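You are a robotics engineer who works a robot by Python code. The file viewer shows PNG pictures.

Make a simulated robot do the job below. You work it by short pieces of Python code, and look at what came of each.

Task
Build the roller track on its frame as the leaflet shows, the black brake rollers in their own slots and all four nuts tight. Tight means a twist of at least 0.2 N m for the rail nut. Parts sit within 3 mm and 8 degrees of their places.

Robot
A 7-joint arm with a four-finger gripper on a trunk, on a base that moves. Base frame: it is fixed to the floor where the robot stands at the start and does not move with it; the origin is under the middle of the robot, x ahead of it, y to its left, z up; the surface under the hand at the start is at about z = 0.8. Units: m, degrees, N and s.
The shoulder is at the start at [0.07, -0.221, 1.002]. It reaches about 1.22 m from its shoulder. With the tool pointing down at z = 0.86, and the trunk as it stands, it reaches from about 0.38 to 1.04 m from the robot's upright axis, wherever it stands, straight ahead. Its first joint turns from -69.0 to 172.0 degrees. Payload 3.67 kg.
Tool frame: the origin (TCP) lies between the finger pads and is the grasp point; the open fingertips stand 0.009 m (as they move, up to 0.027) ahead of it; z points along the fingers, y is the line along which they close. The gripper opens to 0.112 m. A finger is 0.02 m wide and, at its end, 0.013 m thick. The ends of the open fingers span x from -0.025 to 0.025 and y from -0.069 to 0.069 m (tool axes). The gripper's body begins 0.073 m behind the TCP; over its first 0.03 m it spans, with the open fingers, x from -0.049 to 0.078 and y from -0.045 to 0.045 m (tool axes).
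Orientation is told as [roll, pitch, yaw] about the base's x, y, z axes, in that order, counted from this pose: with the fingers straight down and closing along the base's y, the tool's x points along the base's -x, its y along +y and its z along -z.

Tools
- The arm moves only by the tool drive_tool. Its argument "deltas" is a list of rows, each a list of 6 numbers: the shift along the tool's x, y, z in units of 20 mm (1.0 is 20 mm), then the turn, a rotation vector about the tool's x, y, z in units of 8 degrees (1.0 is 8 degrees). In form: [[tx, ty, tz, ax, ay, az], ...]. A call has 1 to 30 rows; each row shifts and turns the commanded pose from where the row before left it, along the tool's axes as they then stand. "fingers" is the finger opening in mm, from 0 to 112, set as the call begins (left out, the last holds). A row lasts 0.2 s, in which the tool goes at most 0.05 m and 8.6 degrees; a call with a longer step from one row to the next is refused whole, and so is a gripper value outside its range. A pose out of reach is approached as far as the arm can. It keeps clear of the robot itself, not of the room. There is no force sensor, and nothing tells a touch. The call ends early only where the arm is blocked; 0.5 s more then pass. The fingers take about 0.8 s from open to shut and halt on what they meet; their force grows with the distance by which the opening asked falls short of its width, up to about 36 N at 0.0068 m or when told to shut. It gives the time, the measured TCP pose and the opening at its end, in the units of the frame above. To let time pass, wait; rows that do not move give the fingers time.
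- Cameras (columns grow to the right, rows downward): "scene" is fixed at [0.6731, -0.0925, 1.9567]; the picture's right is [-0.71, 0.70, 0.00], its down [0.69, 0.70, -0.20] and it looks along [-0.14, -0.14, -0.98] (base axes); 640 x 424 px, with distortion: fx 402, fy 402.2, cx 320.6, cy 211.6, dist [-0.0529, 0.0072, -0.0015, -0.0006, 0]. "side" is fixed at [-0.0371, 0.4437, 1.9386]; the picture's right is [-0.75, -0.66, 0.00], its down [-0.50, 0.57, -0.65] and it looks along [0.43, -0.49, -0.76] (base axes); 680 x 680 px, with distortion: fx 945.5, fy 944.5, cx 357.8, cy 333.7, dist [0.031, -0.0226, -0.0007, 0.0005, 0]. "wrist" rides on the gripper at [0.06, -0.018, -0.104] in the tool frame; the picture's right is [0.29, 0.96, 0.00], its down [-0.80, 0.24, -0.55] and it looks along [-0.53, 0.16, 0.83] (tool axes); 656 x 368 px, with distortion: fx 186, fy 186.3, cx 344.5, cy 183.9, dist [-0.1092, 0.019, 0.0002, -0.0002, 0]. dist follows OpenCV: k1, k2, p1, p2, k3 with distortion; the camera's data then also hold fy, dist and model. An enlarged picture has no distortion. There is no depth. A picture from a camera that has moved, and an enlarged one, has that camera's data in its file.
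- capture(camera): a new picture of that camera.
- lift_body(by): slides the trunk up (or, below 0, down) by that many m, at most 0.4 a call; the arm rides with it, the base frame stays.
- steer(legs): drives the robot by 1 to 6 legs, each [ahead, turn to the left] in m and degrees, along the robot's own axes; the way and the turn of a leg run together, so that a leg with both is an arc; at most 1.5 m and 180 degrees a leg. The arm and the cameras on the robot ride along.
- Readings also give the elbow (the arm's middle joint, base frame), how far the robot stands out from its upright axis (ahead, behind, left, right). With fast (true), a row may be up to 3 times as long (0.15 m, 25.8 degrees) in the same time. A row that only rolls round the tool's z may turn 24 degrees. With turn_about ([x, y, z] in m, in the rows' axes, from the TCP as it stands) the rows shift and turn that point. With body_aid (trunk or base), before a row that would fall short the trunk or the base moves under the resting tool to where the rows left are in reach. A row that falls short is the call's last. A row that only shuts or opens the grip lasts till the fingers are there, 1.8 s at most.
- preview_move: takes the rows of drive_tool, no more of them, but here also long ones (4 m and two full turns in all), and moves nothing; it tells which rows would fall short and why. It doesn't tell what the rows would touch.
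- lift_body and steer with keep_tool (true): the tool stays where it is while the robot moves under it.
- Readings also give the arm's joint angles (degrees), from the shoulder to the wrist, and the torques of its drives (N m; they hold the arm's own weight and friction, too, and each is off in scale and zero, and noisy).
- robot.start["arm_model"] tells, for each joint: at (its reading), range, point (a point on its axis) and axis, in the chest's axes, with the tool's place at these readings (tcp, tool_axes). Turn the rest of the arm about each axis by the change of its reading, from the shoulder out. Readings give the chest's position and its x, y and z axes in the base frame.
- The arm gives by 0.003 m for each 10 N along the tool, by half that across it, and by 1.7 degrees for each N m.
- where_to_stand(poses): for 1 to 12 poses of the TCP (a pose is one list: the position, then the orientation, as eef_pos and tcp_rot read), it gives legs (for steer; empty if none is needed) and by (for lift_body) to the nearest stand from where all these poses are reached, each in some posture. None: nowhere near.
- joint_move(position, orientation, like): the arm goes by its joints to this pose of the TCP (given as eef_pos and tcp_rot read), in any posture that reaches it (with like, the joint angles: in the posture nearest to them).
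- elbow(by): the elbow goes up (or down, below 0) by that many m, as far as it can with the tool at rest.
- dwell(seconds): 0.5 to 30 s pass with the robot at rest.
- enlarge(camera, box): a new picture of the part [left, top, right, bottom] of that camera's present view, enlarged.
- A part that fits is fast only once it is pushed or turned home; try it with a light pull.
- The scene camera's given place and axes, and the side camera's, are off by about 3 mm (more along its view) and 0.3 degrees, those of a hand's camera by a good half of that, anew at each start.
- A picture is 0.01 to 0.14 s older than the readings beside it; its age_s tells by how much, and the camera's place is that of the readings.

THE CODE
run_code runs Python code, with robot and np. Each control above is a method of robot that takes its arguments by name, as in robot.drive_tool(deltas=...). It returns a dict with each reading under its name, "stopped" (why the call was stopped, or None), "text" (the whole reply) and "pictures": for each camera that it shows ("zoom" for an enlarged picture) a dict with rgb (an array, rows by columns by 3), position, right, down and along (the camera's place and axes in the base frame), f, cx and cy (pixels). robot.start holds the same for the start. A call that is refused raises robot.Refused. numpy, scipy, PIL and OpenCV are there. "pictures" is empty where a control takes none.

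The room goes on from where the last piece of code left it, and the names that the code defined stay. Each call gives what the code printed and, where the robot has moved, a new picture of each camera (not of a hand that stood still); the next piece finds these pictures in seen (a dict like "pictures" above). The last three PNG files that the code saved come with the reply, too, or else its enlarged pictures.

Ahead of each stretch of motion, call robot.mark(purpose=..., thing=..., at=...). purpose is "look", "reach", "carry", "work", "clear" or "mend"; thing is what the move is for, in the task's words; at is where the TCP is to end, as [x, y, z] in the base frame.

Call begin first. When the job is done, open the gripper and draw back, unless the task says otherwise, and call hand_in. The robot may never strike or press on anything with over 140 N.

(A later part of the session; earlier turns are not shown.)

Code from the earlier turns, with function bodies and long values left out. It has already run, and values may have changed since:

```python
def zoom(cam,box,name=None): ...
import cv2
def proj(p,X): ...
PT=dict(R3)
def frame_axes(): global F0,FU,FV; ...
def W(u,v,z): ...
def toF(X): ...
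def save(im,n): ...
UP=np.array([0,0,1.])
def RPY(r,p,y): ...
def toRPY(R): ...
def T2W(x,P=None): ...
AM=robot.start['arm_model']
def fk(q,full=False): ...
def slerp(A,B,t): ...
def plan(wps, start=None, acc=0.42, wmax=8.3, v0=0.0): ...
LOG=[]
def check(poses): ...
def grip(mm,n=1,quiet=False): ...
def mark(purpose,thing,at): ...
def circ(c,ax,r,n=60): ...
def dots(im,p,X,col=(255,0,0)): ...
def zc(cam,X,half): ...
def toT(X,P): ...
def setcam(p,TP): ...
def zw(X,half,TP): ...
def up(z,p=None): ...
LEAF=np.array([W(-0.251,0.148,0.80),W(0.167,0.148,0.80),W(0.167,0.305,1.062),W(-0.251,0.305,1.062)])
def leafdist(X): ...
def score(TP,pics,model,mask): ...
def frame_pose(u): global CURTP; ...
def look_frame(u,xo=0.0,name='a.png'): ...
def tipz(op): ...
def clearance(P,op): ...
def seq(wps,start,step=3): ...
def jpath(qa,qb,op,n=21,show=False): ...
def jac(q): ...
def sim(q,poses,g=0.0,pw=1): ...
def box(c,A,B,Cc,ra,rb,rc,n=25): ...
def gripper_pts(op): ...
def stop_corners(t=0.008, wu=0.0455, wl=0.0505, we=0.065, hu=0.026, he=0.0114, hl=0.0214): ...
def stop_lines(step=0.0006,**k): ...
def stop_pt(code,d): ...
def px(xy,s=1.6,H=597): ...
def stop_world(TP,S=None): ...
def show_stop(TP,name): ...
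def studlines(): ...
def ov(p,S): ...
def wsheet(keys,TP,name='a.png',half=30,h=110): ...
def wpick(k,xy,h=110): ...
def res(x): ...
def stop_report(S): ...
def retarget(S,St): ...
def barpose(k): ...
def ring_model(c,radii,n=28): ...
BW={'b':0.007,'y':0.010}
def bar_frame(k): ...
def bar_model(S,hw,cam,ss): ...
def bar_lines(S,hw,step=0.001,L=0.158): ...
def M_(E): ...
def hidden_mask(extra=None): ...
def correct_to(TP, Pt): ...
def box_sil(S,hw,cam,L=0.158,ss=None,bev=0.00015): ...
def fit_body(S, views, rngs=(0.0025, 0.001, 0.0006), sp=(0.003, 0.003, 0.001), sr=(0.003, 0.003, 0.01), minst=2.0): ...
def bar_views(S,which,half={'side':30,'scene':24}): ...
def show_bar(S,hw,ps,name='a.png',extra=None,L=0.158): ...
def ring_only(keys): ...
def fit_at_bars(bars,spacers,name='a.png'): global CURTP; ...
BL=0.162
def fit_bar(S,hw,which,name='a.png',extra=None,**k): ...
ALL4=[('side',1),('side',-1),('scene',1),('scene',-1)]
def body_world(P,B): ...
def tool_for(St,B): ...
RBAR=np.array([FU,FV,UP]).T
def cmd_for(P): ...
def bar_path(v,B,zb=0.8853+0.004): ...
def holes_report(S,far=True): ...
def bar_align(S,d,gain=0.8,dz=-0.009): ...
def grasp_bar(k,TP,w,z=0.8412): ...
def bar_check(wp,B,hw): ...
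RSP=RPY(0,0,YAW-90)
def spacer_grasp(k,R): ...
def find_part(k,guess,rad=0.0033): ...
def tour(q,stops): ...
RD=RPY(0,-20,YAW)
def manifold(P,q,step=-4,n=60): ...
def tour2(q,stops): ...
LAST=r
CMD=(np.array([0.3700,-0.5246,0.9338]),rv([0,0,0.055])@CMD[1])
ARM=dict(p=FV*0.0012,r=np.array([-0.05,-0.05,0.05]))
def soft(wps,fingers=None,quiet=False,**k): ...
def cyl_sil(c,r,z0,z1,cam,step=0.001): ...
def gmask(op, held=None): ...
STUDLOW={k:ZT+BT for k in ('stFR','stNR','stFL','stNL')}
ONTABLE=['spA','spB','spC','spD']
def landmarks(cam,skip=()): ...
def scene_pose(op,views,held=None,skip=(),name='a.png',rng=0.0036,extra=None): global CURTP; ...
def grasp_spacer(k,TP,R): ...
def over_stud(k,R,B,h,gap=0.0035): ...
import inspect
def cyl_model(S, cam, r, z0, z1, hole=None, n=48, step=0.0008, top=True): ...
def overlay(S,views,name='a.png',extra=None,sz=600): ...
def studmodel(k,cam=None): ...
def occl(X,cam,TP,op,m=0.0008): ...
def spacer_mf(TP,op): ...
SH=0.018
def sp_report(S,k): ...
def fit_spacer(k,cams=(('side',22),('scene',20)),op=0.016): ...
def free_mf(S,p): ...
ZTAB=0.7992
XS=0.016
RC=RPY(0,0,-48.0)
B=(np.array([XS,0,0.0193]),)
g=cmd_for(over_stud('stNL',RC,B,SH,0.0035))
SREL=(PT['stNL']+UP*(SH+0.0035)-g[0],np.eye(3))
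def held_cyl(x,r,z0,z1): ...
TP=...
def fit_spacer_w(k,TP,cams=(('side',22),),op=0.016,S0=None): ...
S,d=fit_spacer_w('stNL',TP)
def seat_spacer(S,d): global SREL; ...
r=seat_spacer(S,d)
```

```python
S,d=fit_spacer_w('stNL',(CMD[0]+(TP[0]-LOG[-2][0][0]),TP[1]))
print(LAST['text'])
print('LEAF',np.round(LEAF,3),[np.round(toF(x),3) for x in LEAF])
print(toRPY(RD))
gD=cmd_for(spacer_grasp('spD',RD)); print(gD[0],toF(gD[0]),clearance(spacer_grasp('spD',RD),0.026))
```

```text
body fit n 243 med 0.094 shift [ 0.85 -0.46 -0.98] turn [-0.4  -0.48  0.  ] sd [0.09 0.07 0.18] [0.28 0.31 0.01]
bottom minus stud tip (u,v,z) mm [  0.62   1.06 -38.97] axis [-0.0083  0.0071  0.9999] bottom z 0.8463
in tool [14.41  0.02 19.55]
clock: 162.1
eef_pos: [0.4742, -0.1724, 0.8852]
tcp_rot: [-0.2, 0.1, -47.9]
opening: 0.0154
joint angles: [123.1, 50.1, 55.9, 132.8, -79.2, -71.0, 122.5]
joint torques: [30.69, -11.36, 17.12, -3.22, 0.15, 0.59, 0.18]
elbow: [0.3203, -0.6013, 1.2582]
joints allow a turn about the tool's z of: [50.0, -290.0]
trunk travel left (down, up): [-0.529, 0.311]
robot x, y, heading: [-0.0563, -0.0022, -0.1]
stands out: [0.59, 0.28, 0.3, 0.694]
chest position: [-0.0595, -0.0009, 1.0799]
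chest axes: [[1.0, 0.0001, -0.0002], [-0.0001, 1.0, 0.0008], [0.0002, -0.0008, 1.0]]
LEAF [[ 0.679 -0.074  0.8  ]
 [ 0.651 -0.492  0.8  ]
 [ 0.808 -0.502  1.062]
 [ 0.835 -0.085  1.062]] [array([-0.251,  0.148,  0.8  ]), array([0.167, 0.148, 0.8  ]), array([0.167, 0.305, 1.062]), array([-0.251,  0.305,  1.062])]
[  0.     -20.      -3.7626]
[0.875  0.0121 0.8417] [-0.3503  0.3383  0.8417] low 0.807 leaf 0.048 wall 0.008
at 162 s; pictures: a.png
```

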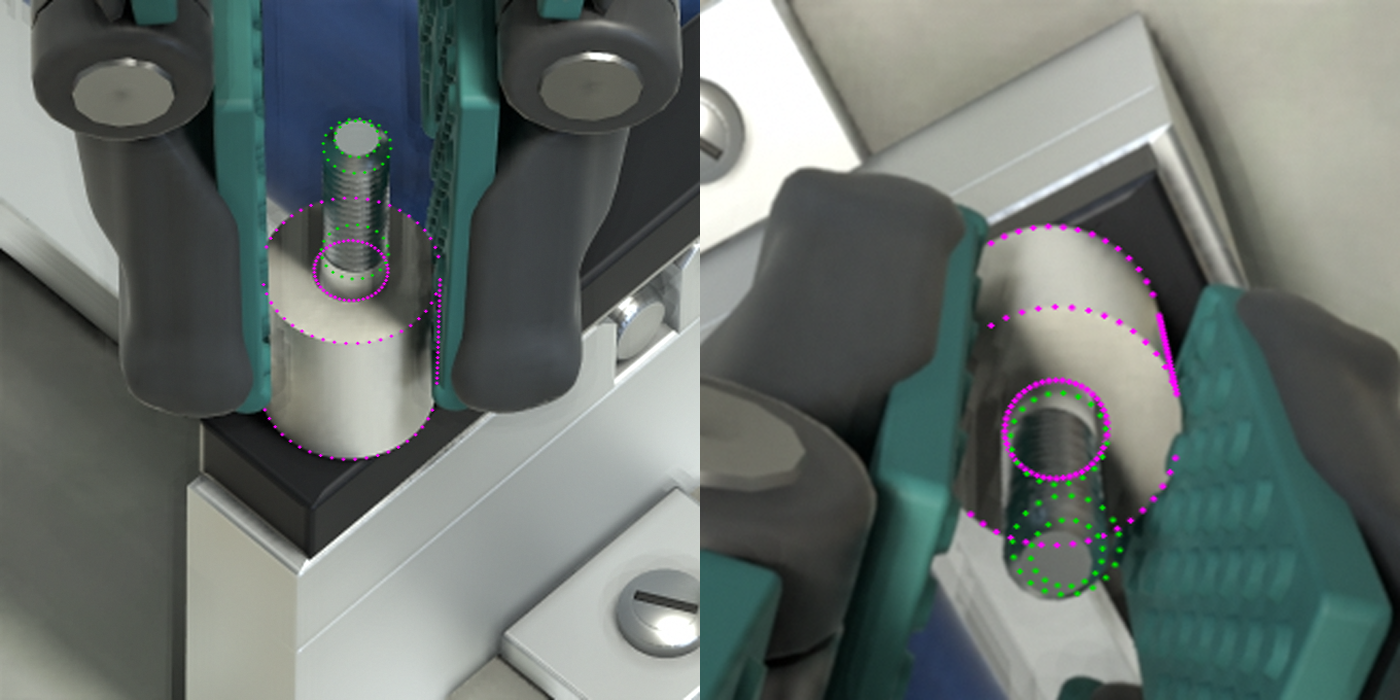

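```python
XS=0.012
CH=np.array(LAST['chest position'])
gD=cmd_for(spacer_grasp('spD',RD)); print(gD[0],toF(gD[0]),clearance(spacer_grasp('spD',RD),0.026))
ax=RD[:,2]
pre=gD[0]+UP*0.018-FV*0.008
wps=[(CMD[0]+UP*0.05,None,(0.012,0.03),0.016),(W(-0.325,0.04,0.935),RPY(0,-10,-15),0.08,0.047),(pre+UP*0.035-FV*0.035,RD,(0.05,0.02),0.04),(pre,RD,0,0.012)]
ps_=plan(wps,acc=0.28)
def arm2(q):
    p,Q,J=fk(np.array(q),True); s=np.linspace(0,1,40)[:,None]; X=J[5]+(J[3]-J[5])*s; d=leafdist(X); i=d.argmin(); return 'fore %.3f at %.2f wrist %.3f elbow %s'%(d[i],s[i,0]*np.linalg.norm(J[3]-J[5]),leafdist(J[5])[0],np.round(J[3],2))
for g_,pw in ((0.03,3),(0.0,1)):
    Q=sim(LAST['joint angles'],ps_+[gD],g_,pw)
    for P,q in list(zip(ps_+[gD],Q))[3::2]+[(gD,Q[-1])]: print(np.round(toF(P[0]),3),clearance(P,0.026),arm2(q),np.round(q))
print(check(ps_+[gD]))
print(AM['joints'] if 'joints' in AM else AM)
```

```text
[0.8712 0.0124 0.8403] [-0.3503  0.3346  0.8403] low 0.805 leaf 0.048 wall 0.011
[-0.155 -0.042  0.934] low 0.907 leaf 0.187 wall 0.357 fore 0.348 at 0.00 wrist 0.348 elbow [ 0.32 -0.59  1.29] [127.  48.  58. 131. -74. -73. 119.]
[-0.227 -0.007  0.935] low 0.906 leaf 0.159 wall 0.329 fore 0.331 at 0.00 wrist 0.331 elbow [ 0.37 -0.52  1.31] [125.  38.  60. 126. -76. -71. 112.]
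[-0.302  0.042  0.933] low 0.902 leaf 0.130 wall 0.292 fore 0.307 at 0.00 wrist 0.307 elbow [ 0.42 -0.44  1.32] [122.  28.  62. 118. -79. -69. 101.]
[-0.333  0.117  0.922] low 0.890 leaf 0.076 wall 0.227 fore 0.258 at 0.00 wrist 0.258 elbow [ 0.44 -0.4   1.31] [120.  24.  61. 109. -82. -67.  91.]
[-0.341  0.194  0.909] low 0.876 leaf 0.056 wall 0.153 fore 0.201 at 0.00 wrist 0.201 elbow [ 0.46 -0.38  1.29] [117.  21.  60.  99. -84. -65.  82.]
[-0.348  0.268  0.896] low 0.862 leaf 0.052 wall 0.080 fore 0.151 at 0.01 wrist 0.152 elbow [ 0.48 -0.36  1.27] [114.  18.  59.  89. -85. -62.  73.]
[-0.35   0.305  0.88 ] low 0.846 leaf 0.054 wall 0.043 fore 0.123 at 0.02 wrist 0.126 elbow [ 0.49 -0.34  1.25] [112.  17.  58.  84. -85. -60.  69.]
[-0.35   0.322  0.863] low 0.829 leaf 0.050 wall 0.026 fore 0.106 at 0.04 wrist 0.114 elbow [ 0.5  -0.33  1.24] [110.  15.  57.  81. -84. -59.  67.]
[-0.35   0.335  0.84 ] low 0.806 leaf 0.048 wall 0.014 fore 0.091 at 0.05 wrist 0.104 elbow [ 0.5  -0.32  1.22] [109.  14.  56.  78. -84. -57.  67.]
[-0.35   0.335  0.84 ] low 0.806 leaf 0.048 wall 0.014 fore 0.091 at 0.05 wrist 0.104 elbow [ 0.5  -0.32  1.22] [109.  14.  56.  78. -84. -57.  67.]
[-0.155 -0.042  0.934] low 0.907 leaf 0.187 wall 0.357 fore 0.348 at 0.00 wrist 0.348 elbow [ 0.32 -0.59  1.28] [126.  49.  59. 131. -74. -74. 119.]
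[-0.227 -0.007  0.935] low 0.906 leaf 0.159 wall 0.329 fore 0.331 at 0.00 wrist 0.331 elbow [ 0.38 -0.52  1.3 ] [123.  39.  62. 126. -77. -72. 112.]
[-0.302  0.042  0.933] low 0.902 leaf 0.130 wall 0.292 fore 0.307 at 0.00 wrist 0.307 elbow [ 0.42 -0.45  1.3 ] [120.  29.  64. 118. -80. -71. 101.]
[-0.333  0.117  0.922] low 0.890 leaf 0.076 wall 0.227 fore 0.258 at 0.00 wrist 0.258 elbow [ 0.45 -0.41  1.29] [117.  25.  64. 109. -84. -70.  91.]
[-0.341  0.194  0.909] low 0.876 leaf 0.056 wall 0.153 fore 0.201 at 0.00 wrist 0.201 elbow [ 0.47 -0.39  1.27] [114.  23.  63.  99. -86. -67.  82.]
[-0.348  0.268  0.896] low 0.862 leaf 0.052 wall 0.080 fore 0.151 at 0.02 wrist 0.152 elbow [ 0.48 -0.37  1.24] [111.  20.  63.  89. -88. -65.  74.]
[-0.35   0.305  0.88 ] low 0.846 leaf 0.054 wall 0.043 fore 0.122 at 0.04 wrist 0.126 elbow [ 0.49 -0.35  1.23] [109.  18.  63.  84. -89. -63.  69.]
[-0.35   0.322  0.863] low 0.829 leaf 0.050 wall 0.026 fore 0.104 at 0.05 wrist 0.114 elbow [ 0.5  -0.34  1.21] [107.  17.  62.  81. -89. -63.  68.]
[-0.35   0.335  0.84 ] low 0.806 leaf 0.048 wall 0.014 fore 0.088 at 0.06 wrist 0.104 elbow [ 0.51 -0.34  1.2 ] [105.  16.  62.  78. -89. -61.  67.]
[-0.35   0.335  0.84 ] low 0.806 leaf 0.048 wall 0.014 fore 0.088 at 0.06 wrist 0.104 elbow [ 0.51 -0.34  1.2 ] [105.  16.  62.  78. -89. -61.  67.]
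every row is in reach
{'at': [169.6, -2.21, -40.22, 112.16, 9.53, -61.59, -44.11], 'range': [[-66.0, 170.0], [-23.0, 147.0], [-147.0, 147.0], [2.0, 144.0], [-164.0, 164.0], [-115.0, 115.0], [-172.0, 172.0]], 'point': [[0.0699, -0.1358, 0.0001], [0.0699, -0.2211, 0.0002], [0.098, -0.215, 0.1535], [0.1913, -0.2245, 0.5071], [0.3048, -0.3261, 0.4658], [0.511, -0.526, 0.3106], [0.511, -0.526, 0.2556]], 'axis': [[0.0, -1.0, 0.0004], [0.9836, -0.0001, -0.1805], [0.1803, 0.0389, 0.9828], [0.6299, 0.7629, -0.1458], [0.6317, -0.6124, -0.4754], [-0.696, -0.718, 0.0001], [0.0002, -0.0004, -1.0]], 'slides': [False, False, False, False, False, False, False], 'tcp': [0.5111, -0.5261, 0.0891], 'tool_axes': [[-1.0, 0.0, -0.0002], [0.0, 1.0, -0.0004], [0.0002, -0.0004, -1.0]]}
at 162 s; pictures: scene, wrist, side
```

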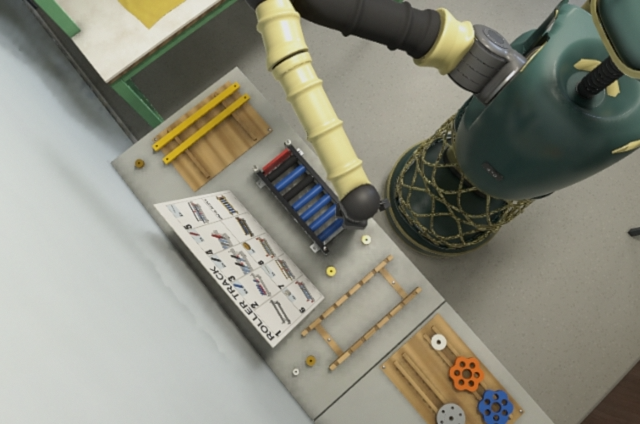

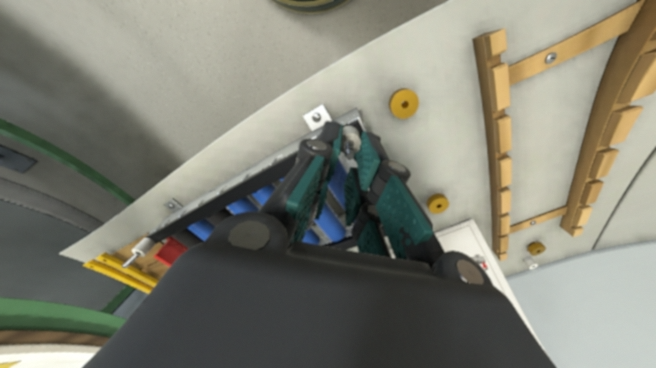

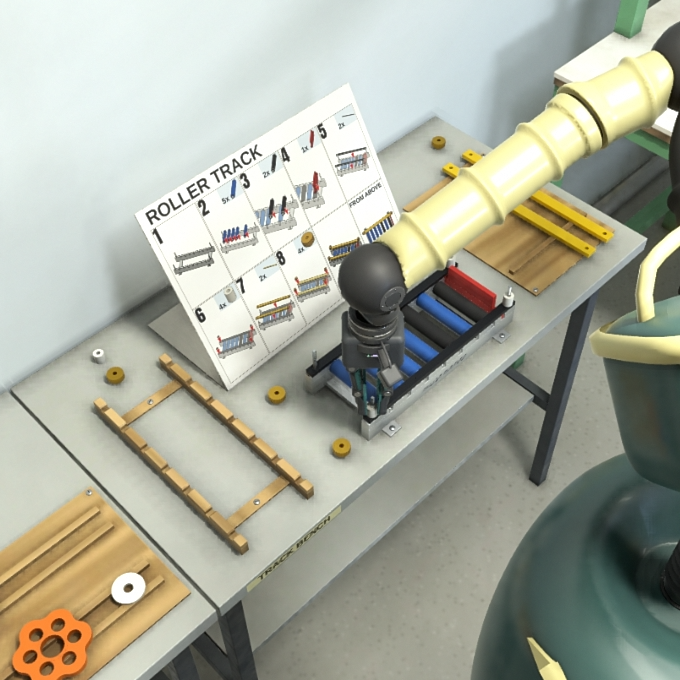

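```python
STUDLOW['stNL']=0.8652
mark('clear','white spacer',CMD[0]+UP*0.045)
grip(26,quiet=True)
mark('reach','white spacer',gD[0])
pre=gD[0]+UP*0.025-FV*0.008
wps=[(CMD[0]+UP*0.05,None,(0.012,0.03),0.016),(W(-0.325,0.04,0.94),RPY(0,-10,-15),0.08,0.045),(pre+UP*0.035-FV*0.035,RD,(0.05,0.02),0.035),(pre,RD,0,0.012)]
r=soft(wps); print(r['elbow'],arm2(r['joint angles']))
```

```text
t 167.2 pos [0.8634 0.0149 0.866 ] err mm [0.2 2.  0.7] rot err [-0.09  0.11  0.13] open 0.0264 stopped None
   q [106.7, 16.9, 62.5, 79.8, -88.5, -62.7, 66.9] tau [52.25, -0.34, 18.71, -6.92, -0.65, 0.27, 0.19]
[0.5009, -0.3412, 1.2091] fore 0.101 at 0.05 wrist 0.112 elbow [ 0.5  -0.34  1.21]
at 167 s; pictures: scene, wrist, side
```

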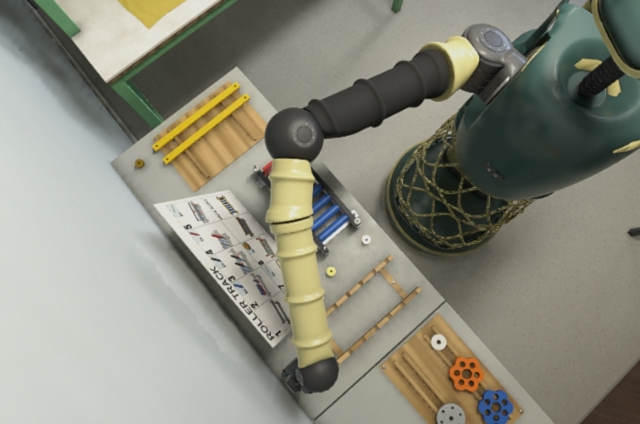

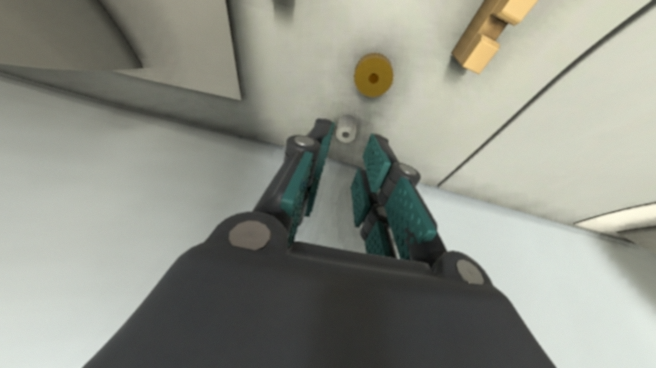

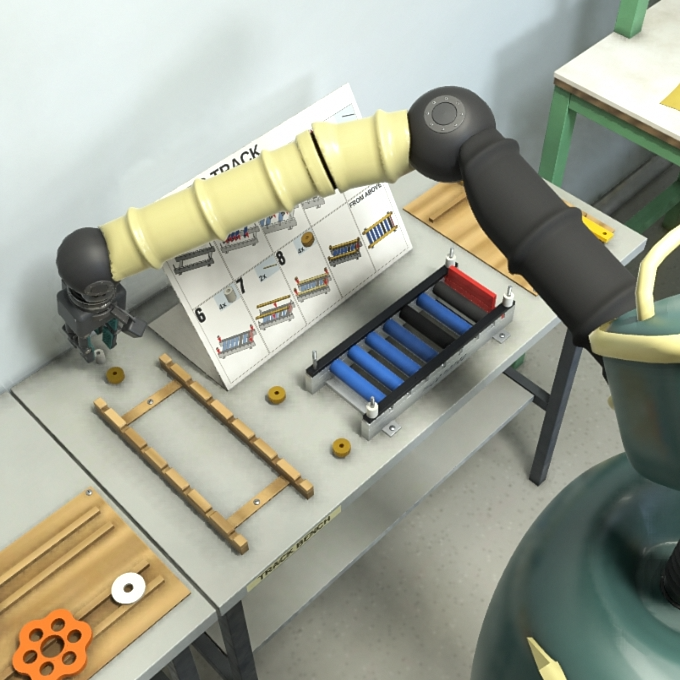

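```python
def ex(cam):
    E=ring_model(PT['nutD'],(0.0137,),40)
    S_=(PT['spD'],np.eye(3)); M=cyl_model(S_,cam,0.008,-SH,0,None,top=False); return E+[(x+PT['spD'],n,t) for x,n,t in M]
TP=scene_pose(0.026,[(PT['spD'],45),(PT['nutD'],45)],extra=ex,rng=0.006)
print('target minus now mm (u,v,z)',[round(float((spacer_grasp('spD',RD)[0]-TP[0])@a*1e3),2) for a in (FU,FV,UP)])
w=setcam(seen['wrist'],TP); im=cv2.resize(seen['wrist']['rgb'],None,fx=2,fy=2,interpolation=cv2.INTER_CUBIC)
for a in proj(w,np.array([W(u,0.381,ZTAB) for u in np.arange(-0.55,-0.1,0.01)])): cv2.circle(im,(int(a[0]*2+.5),int(a[1]*2+.5)),2,(255,0,0),-1)
save(im,'b.png')
p=zc('side',PT['spD']+UP*0.02,40); im=dots(p['rgb'].copy(),p,T2W(np.array([[x,y,z] for x in (-.025,-.005,.005,.025) for y in (-.013,.013) for z in np.arange(0,.0271,.001)]),TP),(255,0,255)); save(im,'c.png')
```

```text
cam-pose minus cmd mm [ 0.39  2.19 -1.86] rot [ 0.06  0.16 -0.08]  reading minus cam [-0.22 -0.19  2.57]
edgefit n 171 med 0.086 minus cmd: frame mm [-1.32  0.7  -0.9 ] rot [-0.01  0.1   0.04]
target minus now mm (u,v,z) [1.76, 9.58, -25.19]
at 167 s; pictures: a.png, b.png, c.png
```

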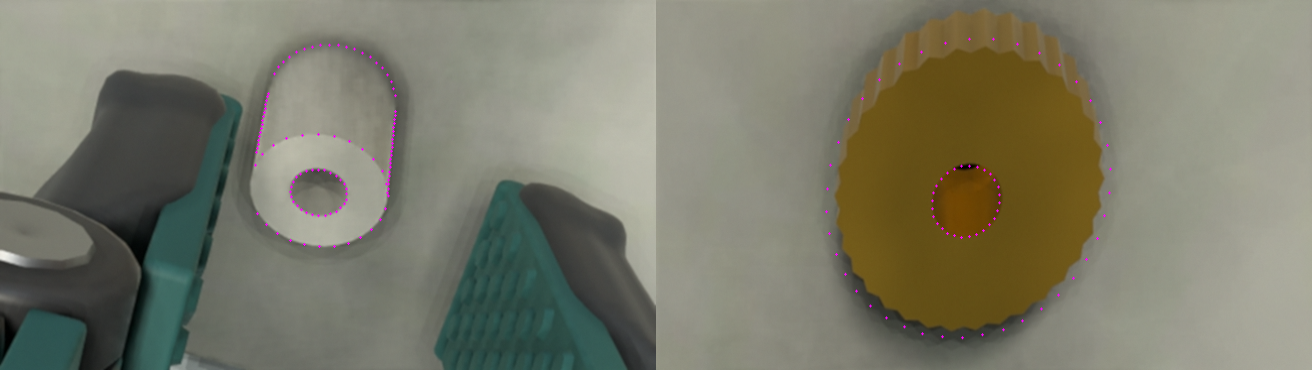

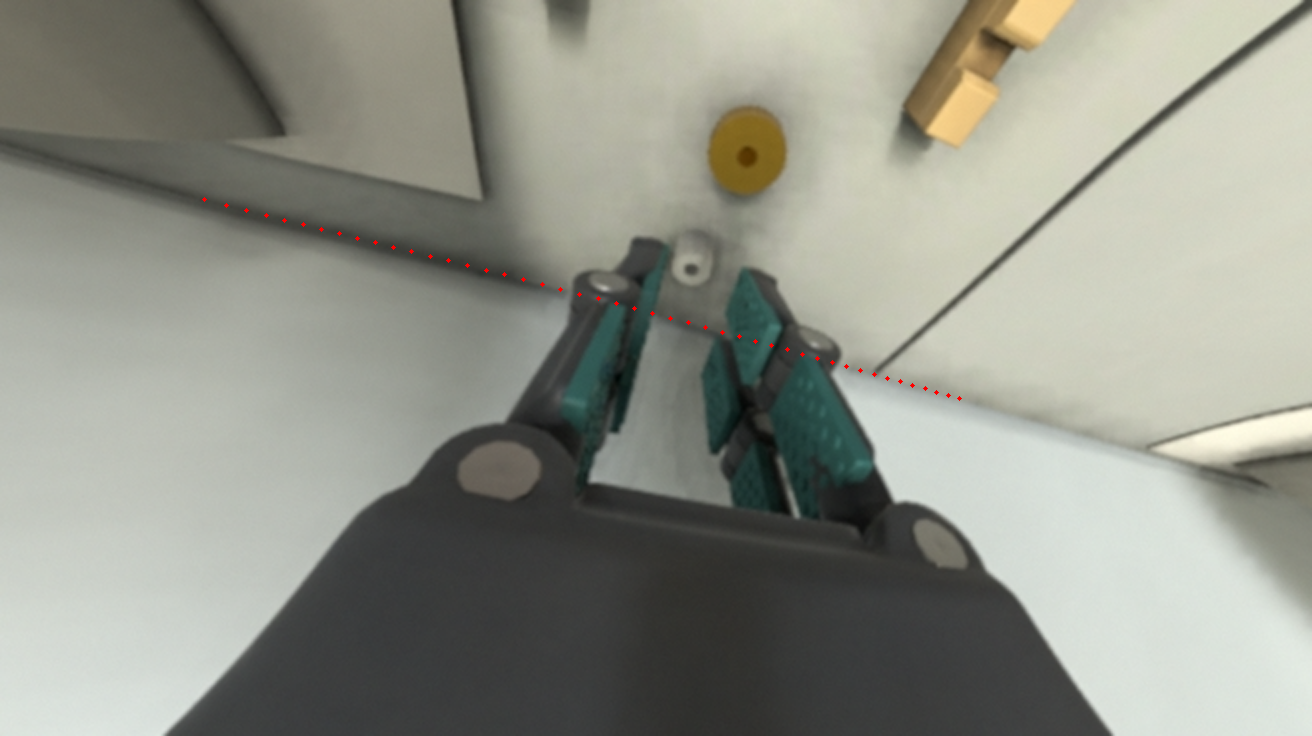

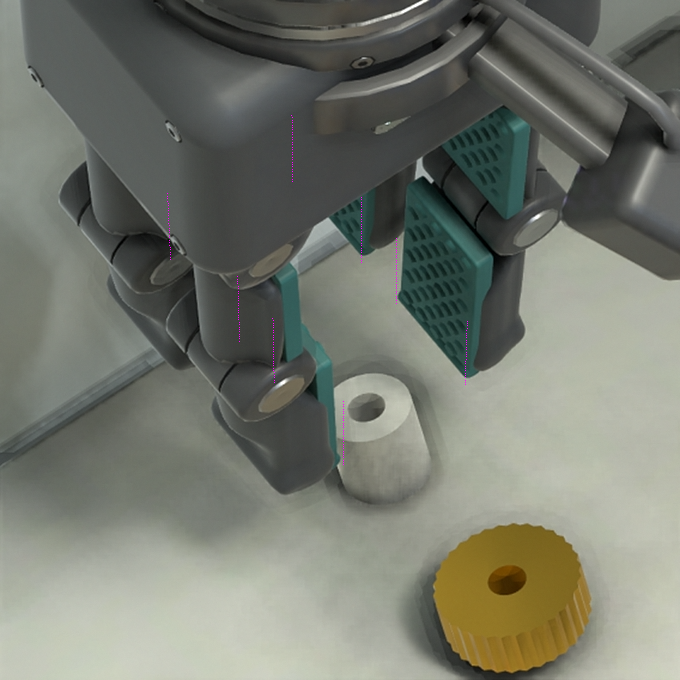

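```python
g=correct_to(TP,spacer_grasp('spD',RD))
mark('reach','white spacer',g[0])
soft([(g[0]+UP*0.015,g[1],0.004,0.007),(g[0],None,0,0.006)],quiet=True); r=grip(9)
print(arm2(r['joint angles']))
assert 0.0145<r['opening']<0.0175
ONTABLE.remove('spD')
SREL=(PT['spD']-CMD[0],np.eye(3))
tgt=PT['stFL']+UP*(0.0035+SH)-SREL[0]-FV*0.0008
mark('carry','white spacer',tgt-UP*0.041)
wps=[(CMD[0]+UP*0.055-FV*0.008,None,(0.025,0.03),0.02),(W(-0.335,0.10,0.935),None,0.07,0.042),(tgt+UP*0.016,None,(0.03,0.01),0.04),(tgt,None,0,0.008)]
ps_=plan(wps,acc=0.28); print(min(float(clearance(P,0.016).split()[3]) for P in ps_))
r=soft(wps)
```

```text
t 169.5 pos [0.8719 0.0126 0.8407] err mm [-0.8  2.1  0.6] rot err [-0.4  -0.08 -0.04] open 0.0149 stopped None
   q [105.1, 16.2, 61.7, 78.3, -89.8, -61.4, 66.9] tau [53.09, -1.11, 18.67, -6.32, -0.67, 0.34, 0.19]
fore 0.088 at 0.06 wrist 0.105 elbow [ 0.51 -0.34  1.2 ]
0.046
t 173.1 pos [ 0.5856 -0.1705  0.9295] err mm [-0.8  0.3 -0.1] rot err [ 0.08 -0.01  0.13] open 0.0149 stopped None
   q [124.2, 48.2, 57.5, 127.9, -96.3, -68.3, 81.8] tau [33.94, -11.45, 18.33, -4.95, -0.74, 0.13, 0.2]
at 173 s; pictures: scene, wrist, side
```

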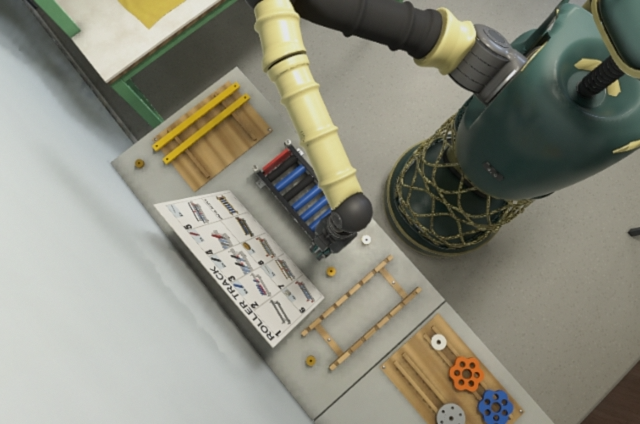

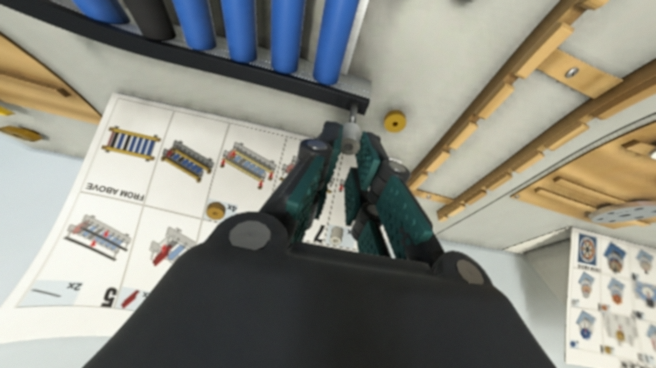

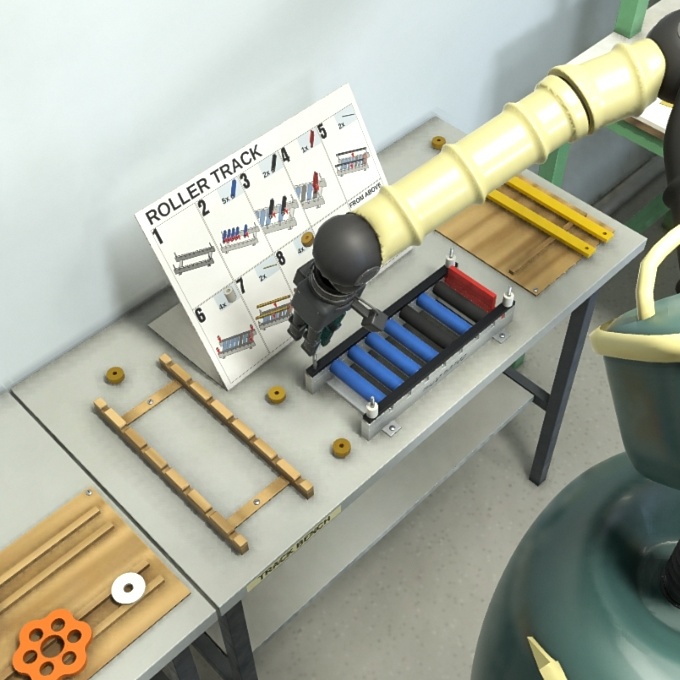

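```python
heldD=toT(np.vstack([circ(CMD[0]+SREL[0]-UP*z,UP,0.009,16) for z in (0,SH)]),(CMD[0]+ARM['p'],CMD[1]))
TP=scene_pose(0.016,[(W(-0.15,0.059,0.86),45),(PT['nutB'],45),(W(-0.10,0.059,0.845),55),(W(-0.03,0.059,0.845),60)],held=heldD,name='b.png')
S,d=fit_spacer_w('stFL',TP)
```

```text
cam-pose minus cmd mm [-0.27  2.01 -2.01] rot [ 0.05 -0.04 -0.05]  reading minus cam [-0.51 -1.68  1.9 ]
edgefit n 372 med 0.079 minus cmd: frame mm [-0.37  0.59 -1.67] rot [ 0.05 -0.05  0.01]
body fit n 126 med 0.053 shift [-0.7  -1.06 -0.84] turn [-0.01  0.02  0.  ] sd [0.16 0.07 0.19] [0.38 0.36 0.01]
bottom minus stud tip (u,v,z) mm [ 1.11 -1.44  2.66] axis [0.0003 0.0002 1.    ] bottom z 0.8879
in tool [12.56 -0.17 18.85]
at 173 s; pictures: b.png, a.png
```

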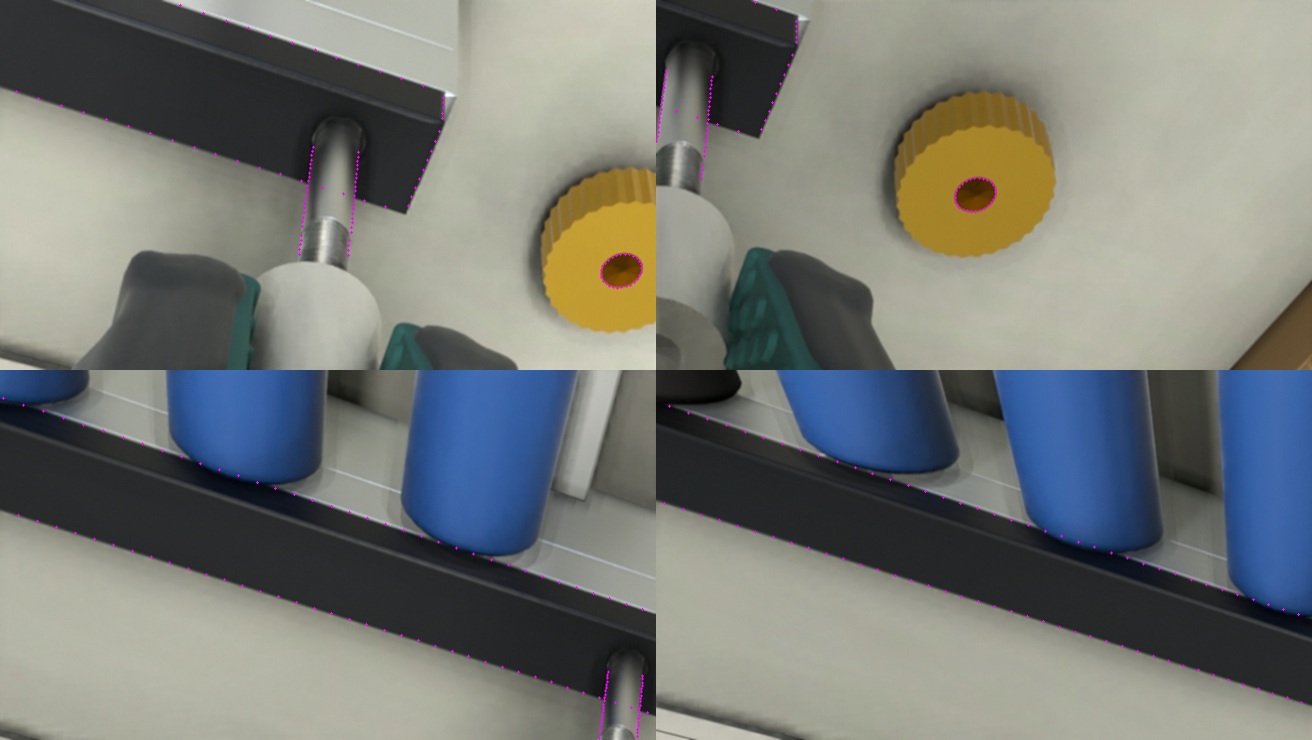

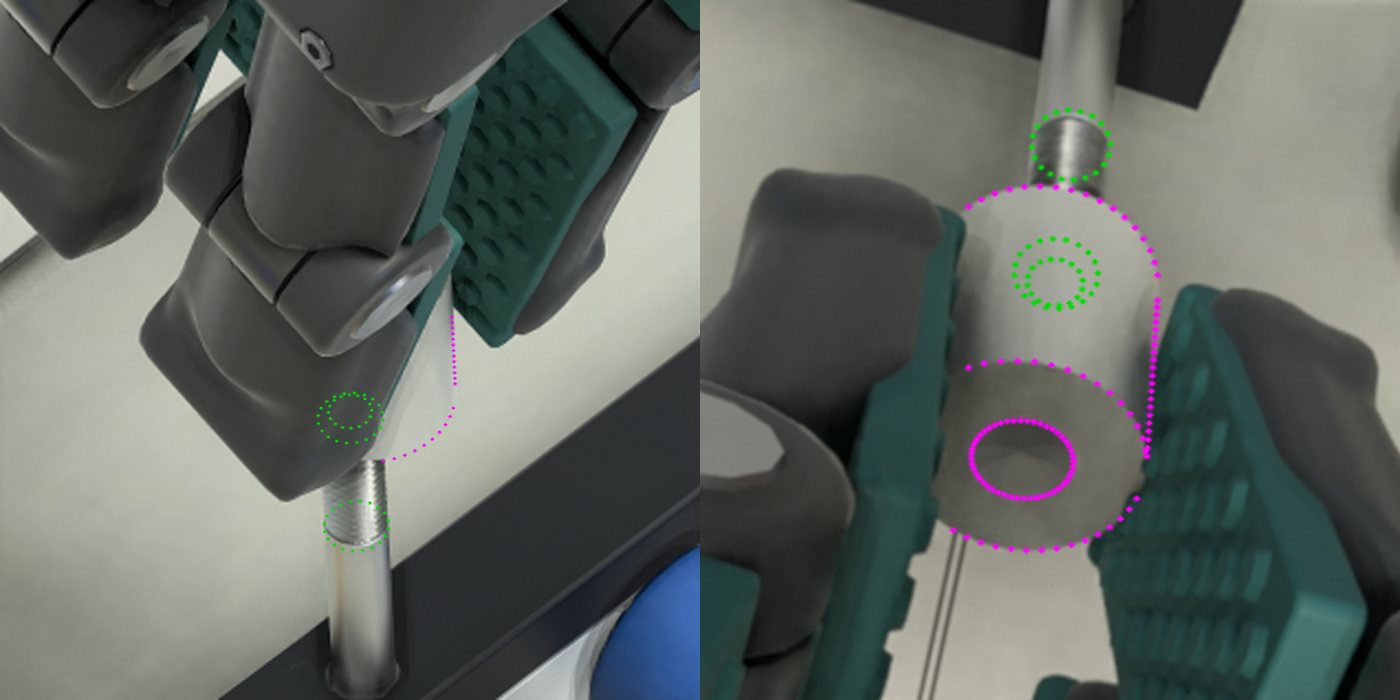

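```python
TPo=(TP[0]-CMD[0],TP[1]); r=seat_spacer(S,d)
```

```text
t 175.0 pos [ 0.587  -0.1701  0.8893] err mm [-0.9 -0.3  0.3] rot err [ 0.07 -0.11  0.13] open 0.0149 stopped None
   q [121.5, 47.4, 55.5, 128.1, -100.7, -66.1, 84.2] tau [34.58, -10.16, 18.28, -4.44, -0.53, 0.03, 0.13]
at 175 s; pictures: scene, wrist, side
```

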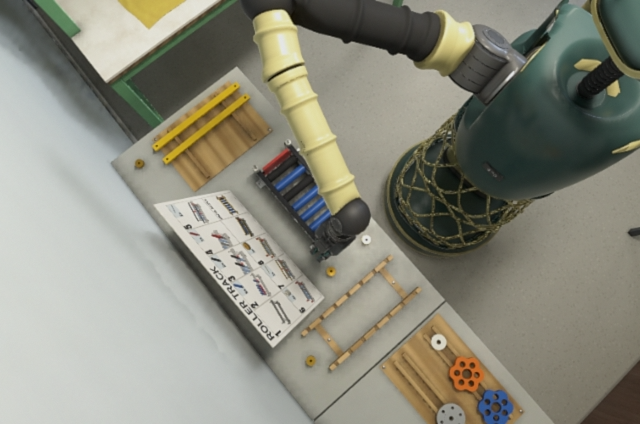

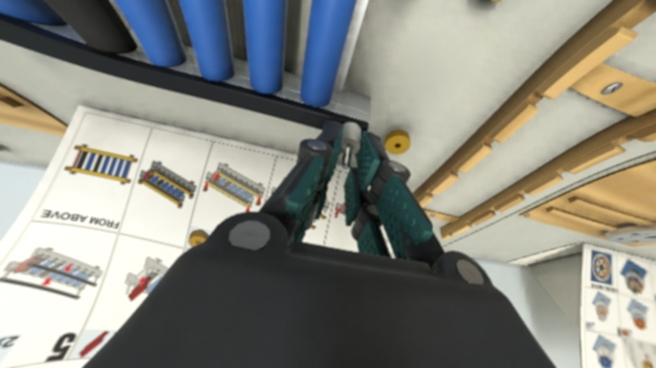

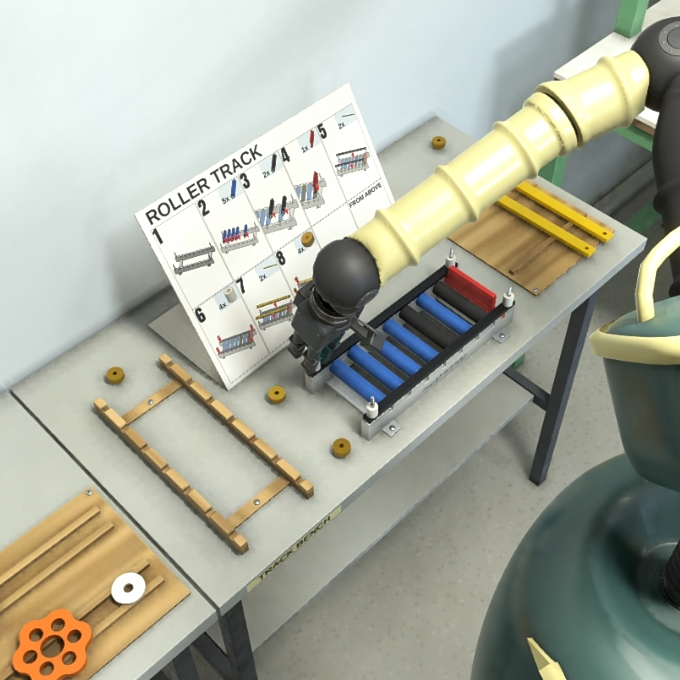

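```python
S,d=fit_spacer_w('stFL',(CMD[0]+TPo[0],TPo[1]))
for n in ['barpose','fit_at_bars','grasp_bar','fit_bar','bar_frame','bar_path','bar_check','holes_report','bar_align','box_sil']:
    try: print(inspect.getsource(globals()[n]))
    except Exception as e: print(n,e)
print(ALL4,BW,BL,toRPY(RBAR))
a=zoom('side',[235,255,345,335]); save(a['rgb'],'b.png')
a=zoom('wrist',[50,110,290,245]); save(a['rgb'][::-1,::-1].copy(),'c.png')
```

```text
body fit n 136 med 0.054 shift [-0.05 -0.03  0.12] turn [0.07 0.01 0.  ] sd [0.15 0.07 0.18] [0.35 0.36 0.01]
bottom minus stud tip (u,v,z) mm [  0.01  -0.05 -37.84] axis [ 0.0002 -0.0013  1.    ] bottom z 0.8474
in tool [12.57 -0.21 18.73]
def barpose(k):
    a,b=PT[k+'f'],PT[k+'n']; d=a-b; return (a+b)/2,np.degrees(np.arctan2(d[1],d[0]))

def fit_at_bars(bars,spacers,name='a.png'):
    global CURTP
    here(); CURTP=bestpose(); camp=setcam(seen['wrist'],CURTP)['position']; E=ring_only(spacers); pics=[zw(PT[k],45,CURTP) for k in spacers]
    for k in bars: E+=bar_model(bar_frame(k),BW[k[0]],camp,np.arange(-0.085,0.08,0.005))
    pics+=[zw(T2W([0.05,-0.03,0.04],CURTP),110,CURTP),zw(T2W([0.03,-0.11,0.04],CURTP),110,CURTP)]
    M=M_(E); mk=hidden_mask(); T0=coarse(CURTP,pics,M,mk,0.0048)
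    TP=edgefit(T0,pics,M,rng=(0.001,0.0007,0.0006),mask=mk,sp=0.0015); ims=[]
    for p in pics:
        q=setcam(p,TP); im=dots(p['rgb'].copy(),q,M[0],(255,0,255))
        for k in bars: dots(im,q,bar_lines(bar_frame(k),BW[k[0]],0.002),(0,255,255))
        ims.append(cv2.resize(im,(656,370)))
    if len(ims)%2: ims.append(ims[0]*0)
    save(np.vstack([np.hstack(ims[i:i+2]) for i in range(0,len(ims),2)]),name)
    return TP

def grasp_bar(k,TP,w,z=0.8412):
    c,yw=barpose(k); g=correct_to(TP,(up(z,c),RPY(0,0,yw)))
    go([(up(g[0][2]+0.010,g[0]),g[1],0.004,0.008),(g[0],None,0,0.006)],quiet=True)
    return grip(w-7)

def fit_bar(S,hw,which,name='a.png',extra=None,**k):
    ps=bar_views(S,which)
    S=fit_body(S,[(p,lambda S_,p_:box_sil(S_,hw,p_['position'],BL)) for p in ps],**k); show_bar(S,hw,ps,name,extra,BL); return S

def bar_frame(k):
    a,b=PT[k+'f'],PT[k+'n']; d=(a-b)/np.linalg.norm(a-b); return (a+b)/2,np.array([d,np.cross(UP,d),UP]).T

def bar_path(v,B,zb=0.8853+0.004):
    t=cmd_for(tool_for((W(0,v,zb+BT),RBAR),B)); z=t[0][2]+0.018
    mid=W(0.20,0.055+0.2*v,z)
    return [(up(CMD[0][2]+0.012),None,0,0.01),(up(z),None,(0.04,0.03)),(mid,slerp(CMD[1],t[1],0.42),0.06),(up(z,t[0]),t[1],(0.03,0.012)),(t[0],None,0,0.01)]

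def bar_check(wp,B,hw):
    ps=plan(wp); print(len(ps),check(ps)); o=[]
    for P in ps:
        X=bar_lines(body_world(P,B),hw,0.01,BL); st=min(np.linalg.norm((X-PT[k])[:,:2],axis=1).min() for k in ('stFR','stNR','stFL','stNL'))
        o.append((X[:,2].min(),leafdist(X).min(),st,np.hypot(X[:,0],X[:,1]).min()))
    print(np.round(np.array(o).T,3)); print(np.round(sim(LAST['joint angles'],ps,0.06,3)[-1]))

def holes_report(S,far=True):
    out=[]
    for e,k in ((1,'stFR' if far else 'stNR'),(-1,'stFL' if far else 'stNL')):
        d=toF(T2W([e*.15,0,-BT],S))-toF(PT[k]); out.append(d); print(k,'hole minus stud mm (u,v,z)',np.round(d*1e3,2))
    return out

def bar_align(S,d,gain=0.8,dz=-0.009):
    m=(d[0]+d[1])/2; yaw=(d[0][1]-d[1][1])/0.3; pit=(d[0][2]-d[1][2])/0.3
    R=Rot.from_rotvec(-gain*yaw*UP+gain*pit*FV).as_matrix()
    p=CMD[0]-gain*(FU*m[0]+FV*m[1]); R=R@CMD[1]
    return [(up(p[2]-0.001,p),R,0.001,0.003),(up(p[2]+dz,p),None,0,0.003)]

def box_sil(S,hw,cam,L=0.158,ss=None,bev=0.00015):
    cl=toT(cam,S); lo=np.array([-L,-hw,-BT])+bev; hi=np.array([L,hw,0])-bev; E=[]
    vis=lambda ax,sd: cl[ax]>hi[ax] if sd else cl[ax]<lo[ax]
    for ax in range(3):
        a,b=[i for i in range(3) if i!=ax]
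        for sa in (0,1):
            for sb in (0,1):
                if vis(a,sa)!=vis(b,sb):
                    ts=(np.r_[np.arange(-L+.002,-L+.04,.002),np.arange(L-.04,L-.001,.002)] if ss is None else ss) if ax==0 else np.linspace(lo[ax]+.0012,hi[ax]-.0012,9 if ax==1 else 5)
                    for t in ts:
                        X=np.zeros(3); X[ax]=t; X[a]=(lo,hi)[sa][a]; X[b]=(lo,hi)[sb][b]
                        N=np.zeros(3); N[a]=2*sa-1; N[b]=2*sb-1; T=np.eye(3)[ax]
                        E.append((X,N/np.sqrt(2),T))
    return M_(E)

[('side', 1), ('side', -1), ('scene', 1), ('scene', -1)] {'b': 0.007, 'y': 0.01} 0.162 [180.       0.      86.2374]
at 175 s; pictures: a.png, b.png, c.png
```

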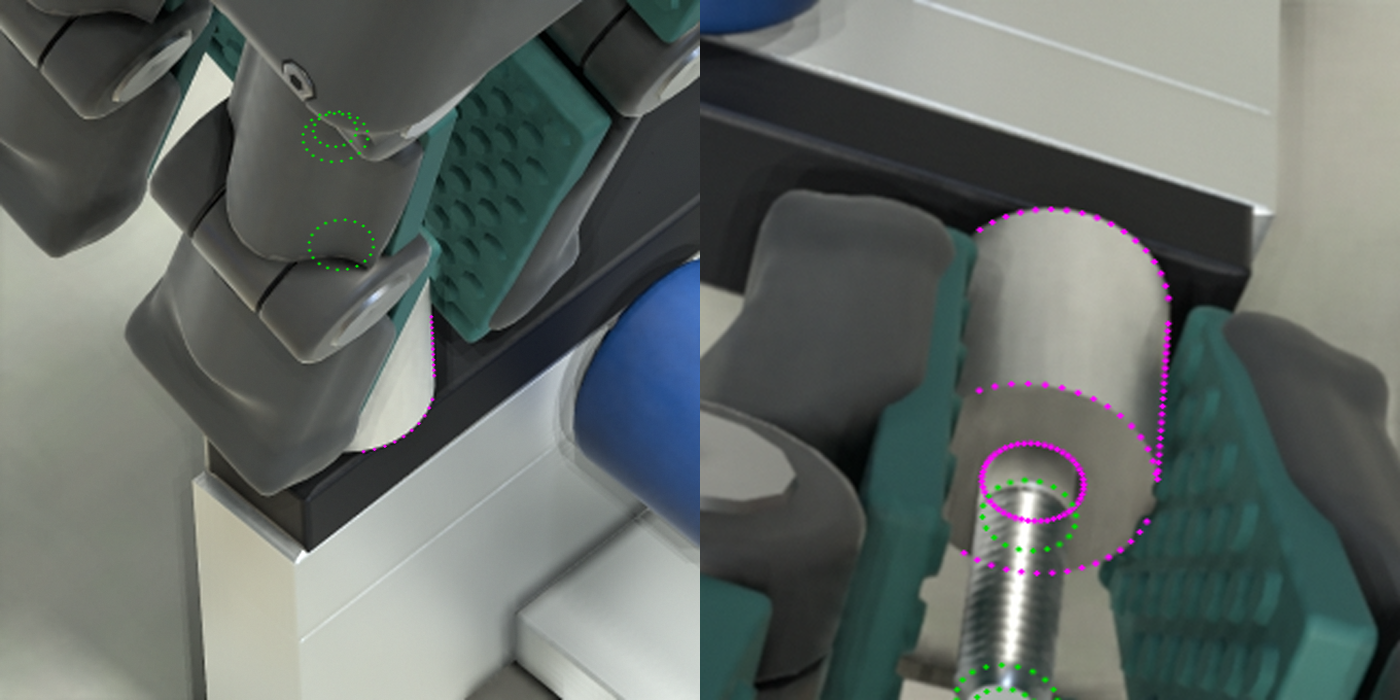

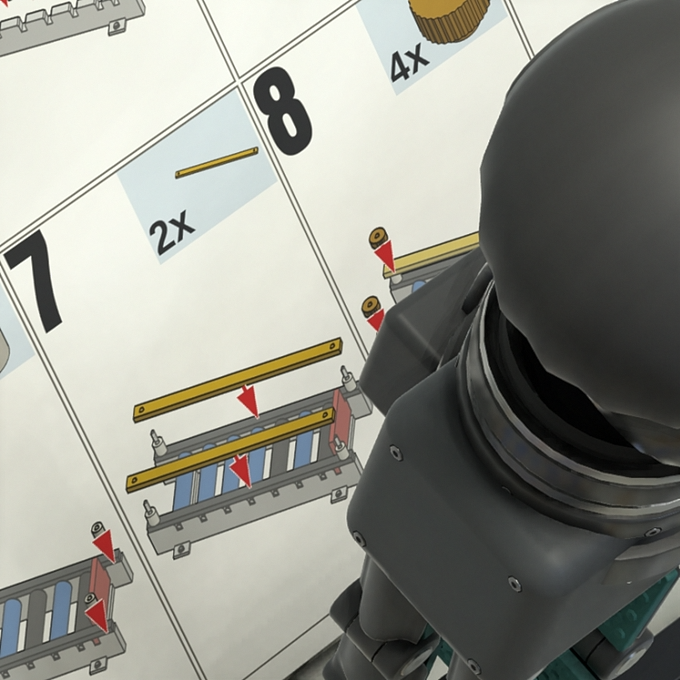

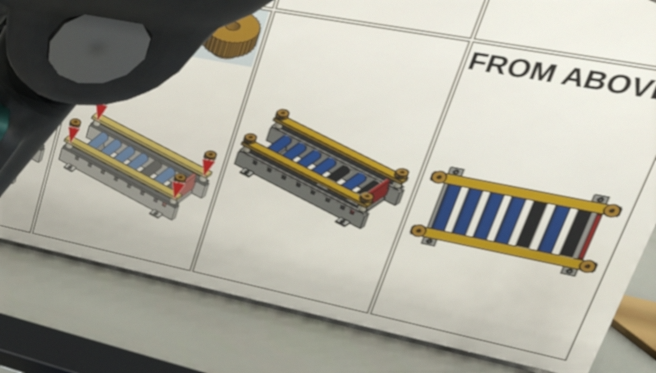

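```python
STUDLOW['stFL']=0.8652
c,yw=barpose('y2'); gy=cmd_for((up(0.860,c),RPY(0,0,yw)))
wps=[(CMD[0]+UP*0.052,None,(0.012,0.03),0.016),(W(0.20,0.05,0.945),slerp(CMD[1],gy[1],0.85),0.08,0.045),(up(0.925,gy[0]),gy[1],(0.05,0.035),0.04),(gy[0]+UP*0.015,None,0.006,0.02),(gy[0],None,0,0.009)]
ps_=plan(wps,acc=0.28); Q=sim(LAST['joint angles'],ps_,0.03,3)
for P,q in list(zip(ps_,Q))[::2]: print(np.round(toF(P[0]),3),clearance(P,0.03),arm2(q),np.round(q))
mark('clear','white spacer',CMD[0]+UP*0.045)
grip(30,quiet=True)
mark('reach','yellow bar',up(0.8412,c))
r=soft(wps)
```

```text
[-0.15   0.064  0.896] low 0.862 leaf 0.085 wall 0.284 fore 0.294 at 0.00 wrist 0.294 elbow [ 0.34 -0.58  1.26] [ 122.   47.   56.  128. -100.  -66.   84.]
[-0.15   0.064  0.927] low 0.893 leaf 0.101 wall 0.284 fore 0.310 at 0.00 wrist 0.310 elbow [ 0.33 -0.59  1.28] [125.  48.  57. 128. -96. -68.  82.]
[-0.102  0.062  0.942] low 0.908 leaf 0.110 wall 0.287 fore 0.313 at 0.00 wrist 0.313 elbow [ 0.29 -0.62  1.27] [127.  54.  56. 127. -92. -70.  74.]
[-0.013  0.058  0.943] low 0.911 leaf 0.113 wall 0.292 fore 0.305 at 0.00 wrist 0.305 elbow [ 0.22 -0.67  1.23] [130.  63.  53. 126. -88. -74.  62.]
[0.077 0.055 0.944] low 0.913 leaf 0.117 wall 0.289 fore 0.296 at 0.00 wrist 0.296 elbow [ 0.17 -0.71  1.19] [132.  72.  52. 122. -85. -80.  49.]
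[0.166 0.053 0.944] low 0.915 leaf 0.119 wall 0.285 fore 0.285 at 0.00 wrist 0.285 elbow [ 0.12 -0.73  1.15] [133.  78.  52. 116. -84. -87.  38.]
[0.249 0.063 0.939] low 0.911 leaf 0.122 wall 0.272 fore 0.278 at 0.00 wrist 0.278 elbow [ 0.1  -0.73  1.13] [133.  82.  52. 108. -84. -91.  28.]
[0.326 0.08  0.929] low 0.902 leaf 0.158 wall 0.251 fore 0.288 at 0.00 wrist 0.288 elbow [ 0.1  -0.73  1.13] [131.  82.  52.  99. -85. -92.  18.]
[0.363 0.089 0.897] low 0.870 leaf 0.179 wall 0.240 fore 0.290 at 0.00 wrist 0.290 elbow [ 0.1  -0.73  1.12] [128.  82.  52.  94. -85. -89.  13.]
[0.363 0.089 0.867] low 0.840 leaf 0.171 wall 0.240 fore 0.279 at 0.00 wrist 0.279 elbow [ 0.1  -0.73  1.12] [126.  83.  51.  95. -86. -86.  14.]
t 180.3 pos [ 0.5803 -0.6833  0.8637] err mm [ 0.8 -0.1  2.4] rot err [-0.31 -0.31  0.02] open 0.0302 stopped None
   q [131.3, 81.7, 45.0, 95.7, -85.6, -85.3, 14.6] tau [22.47, -31.05, 21.79, -1.6, -0.18, 0.17, 0.14]
at 180 s; pictures: scene, wrist, side
```

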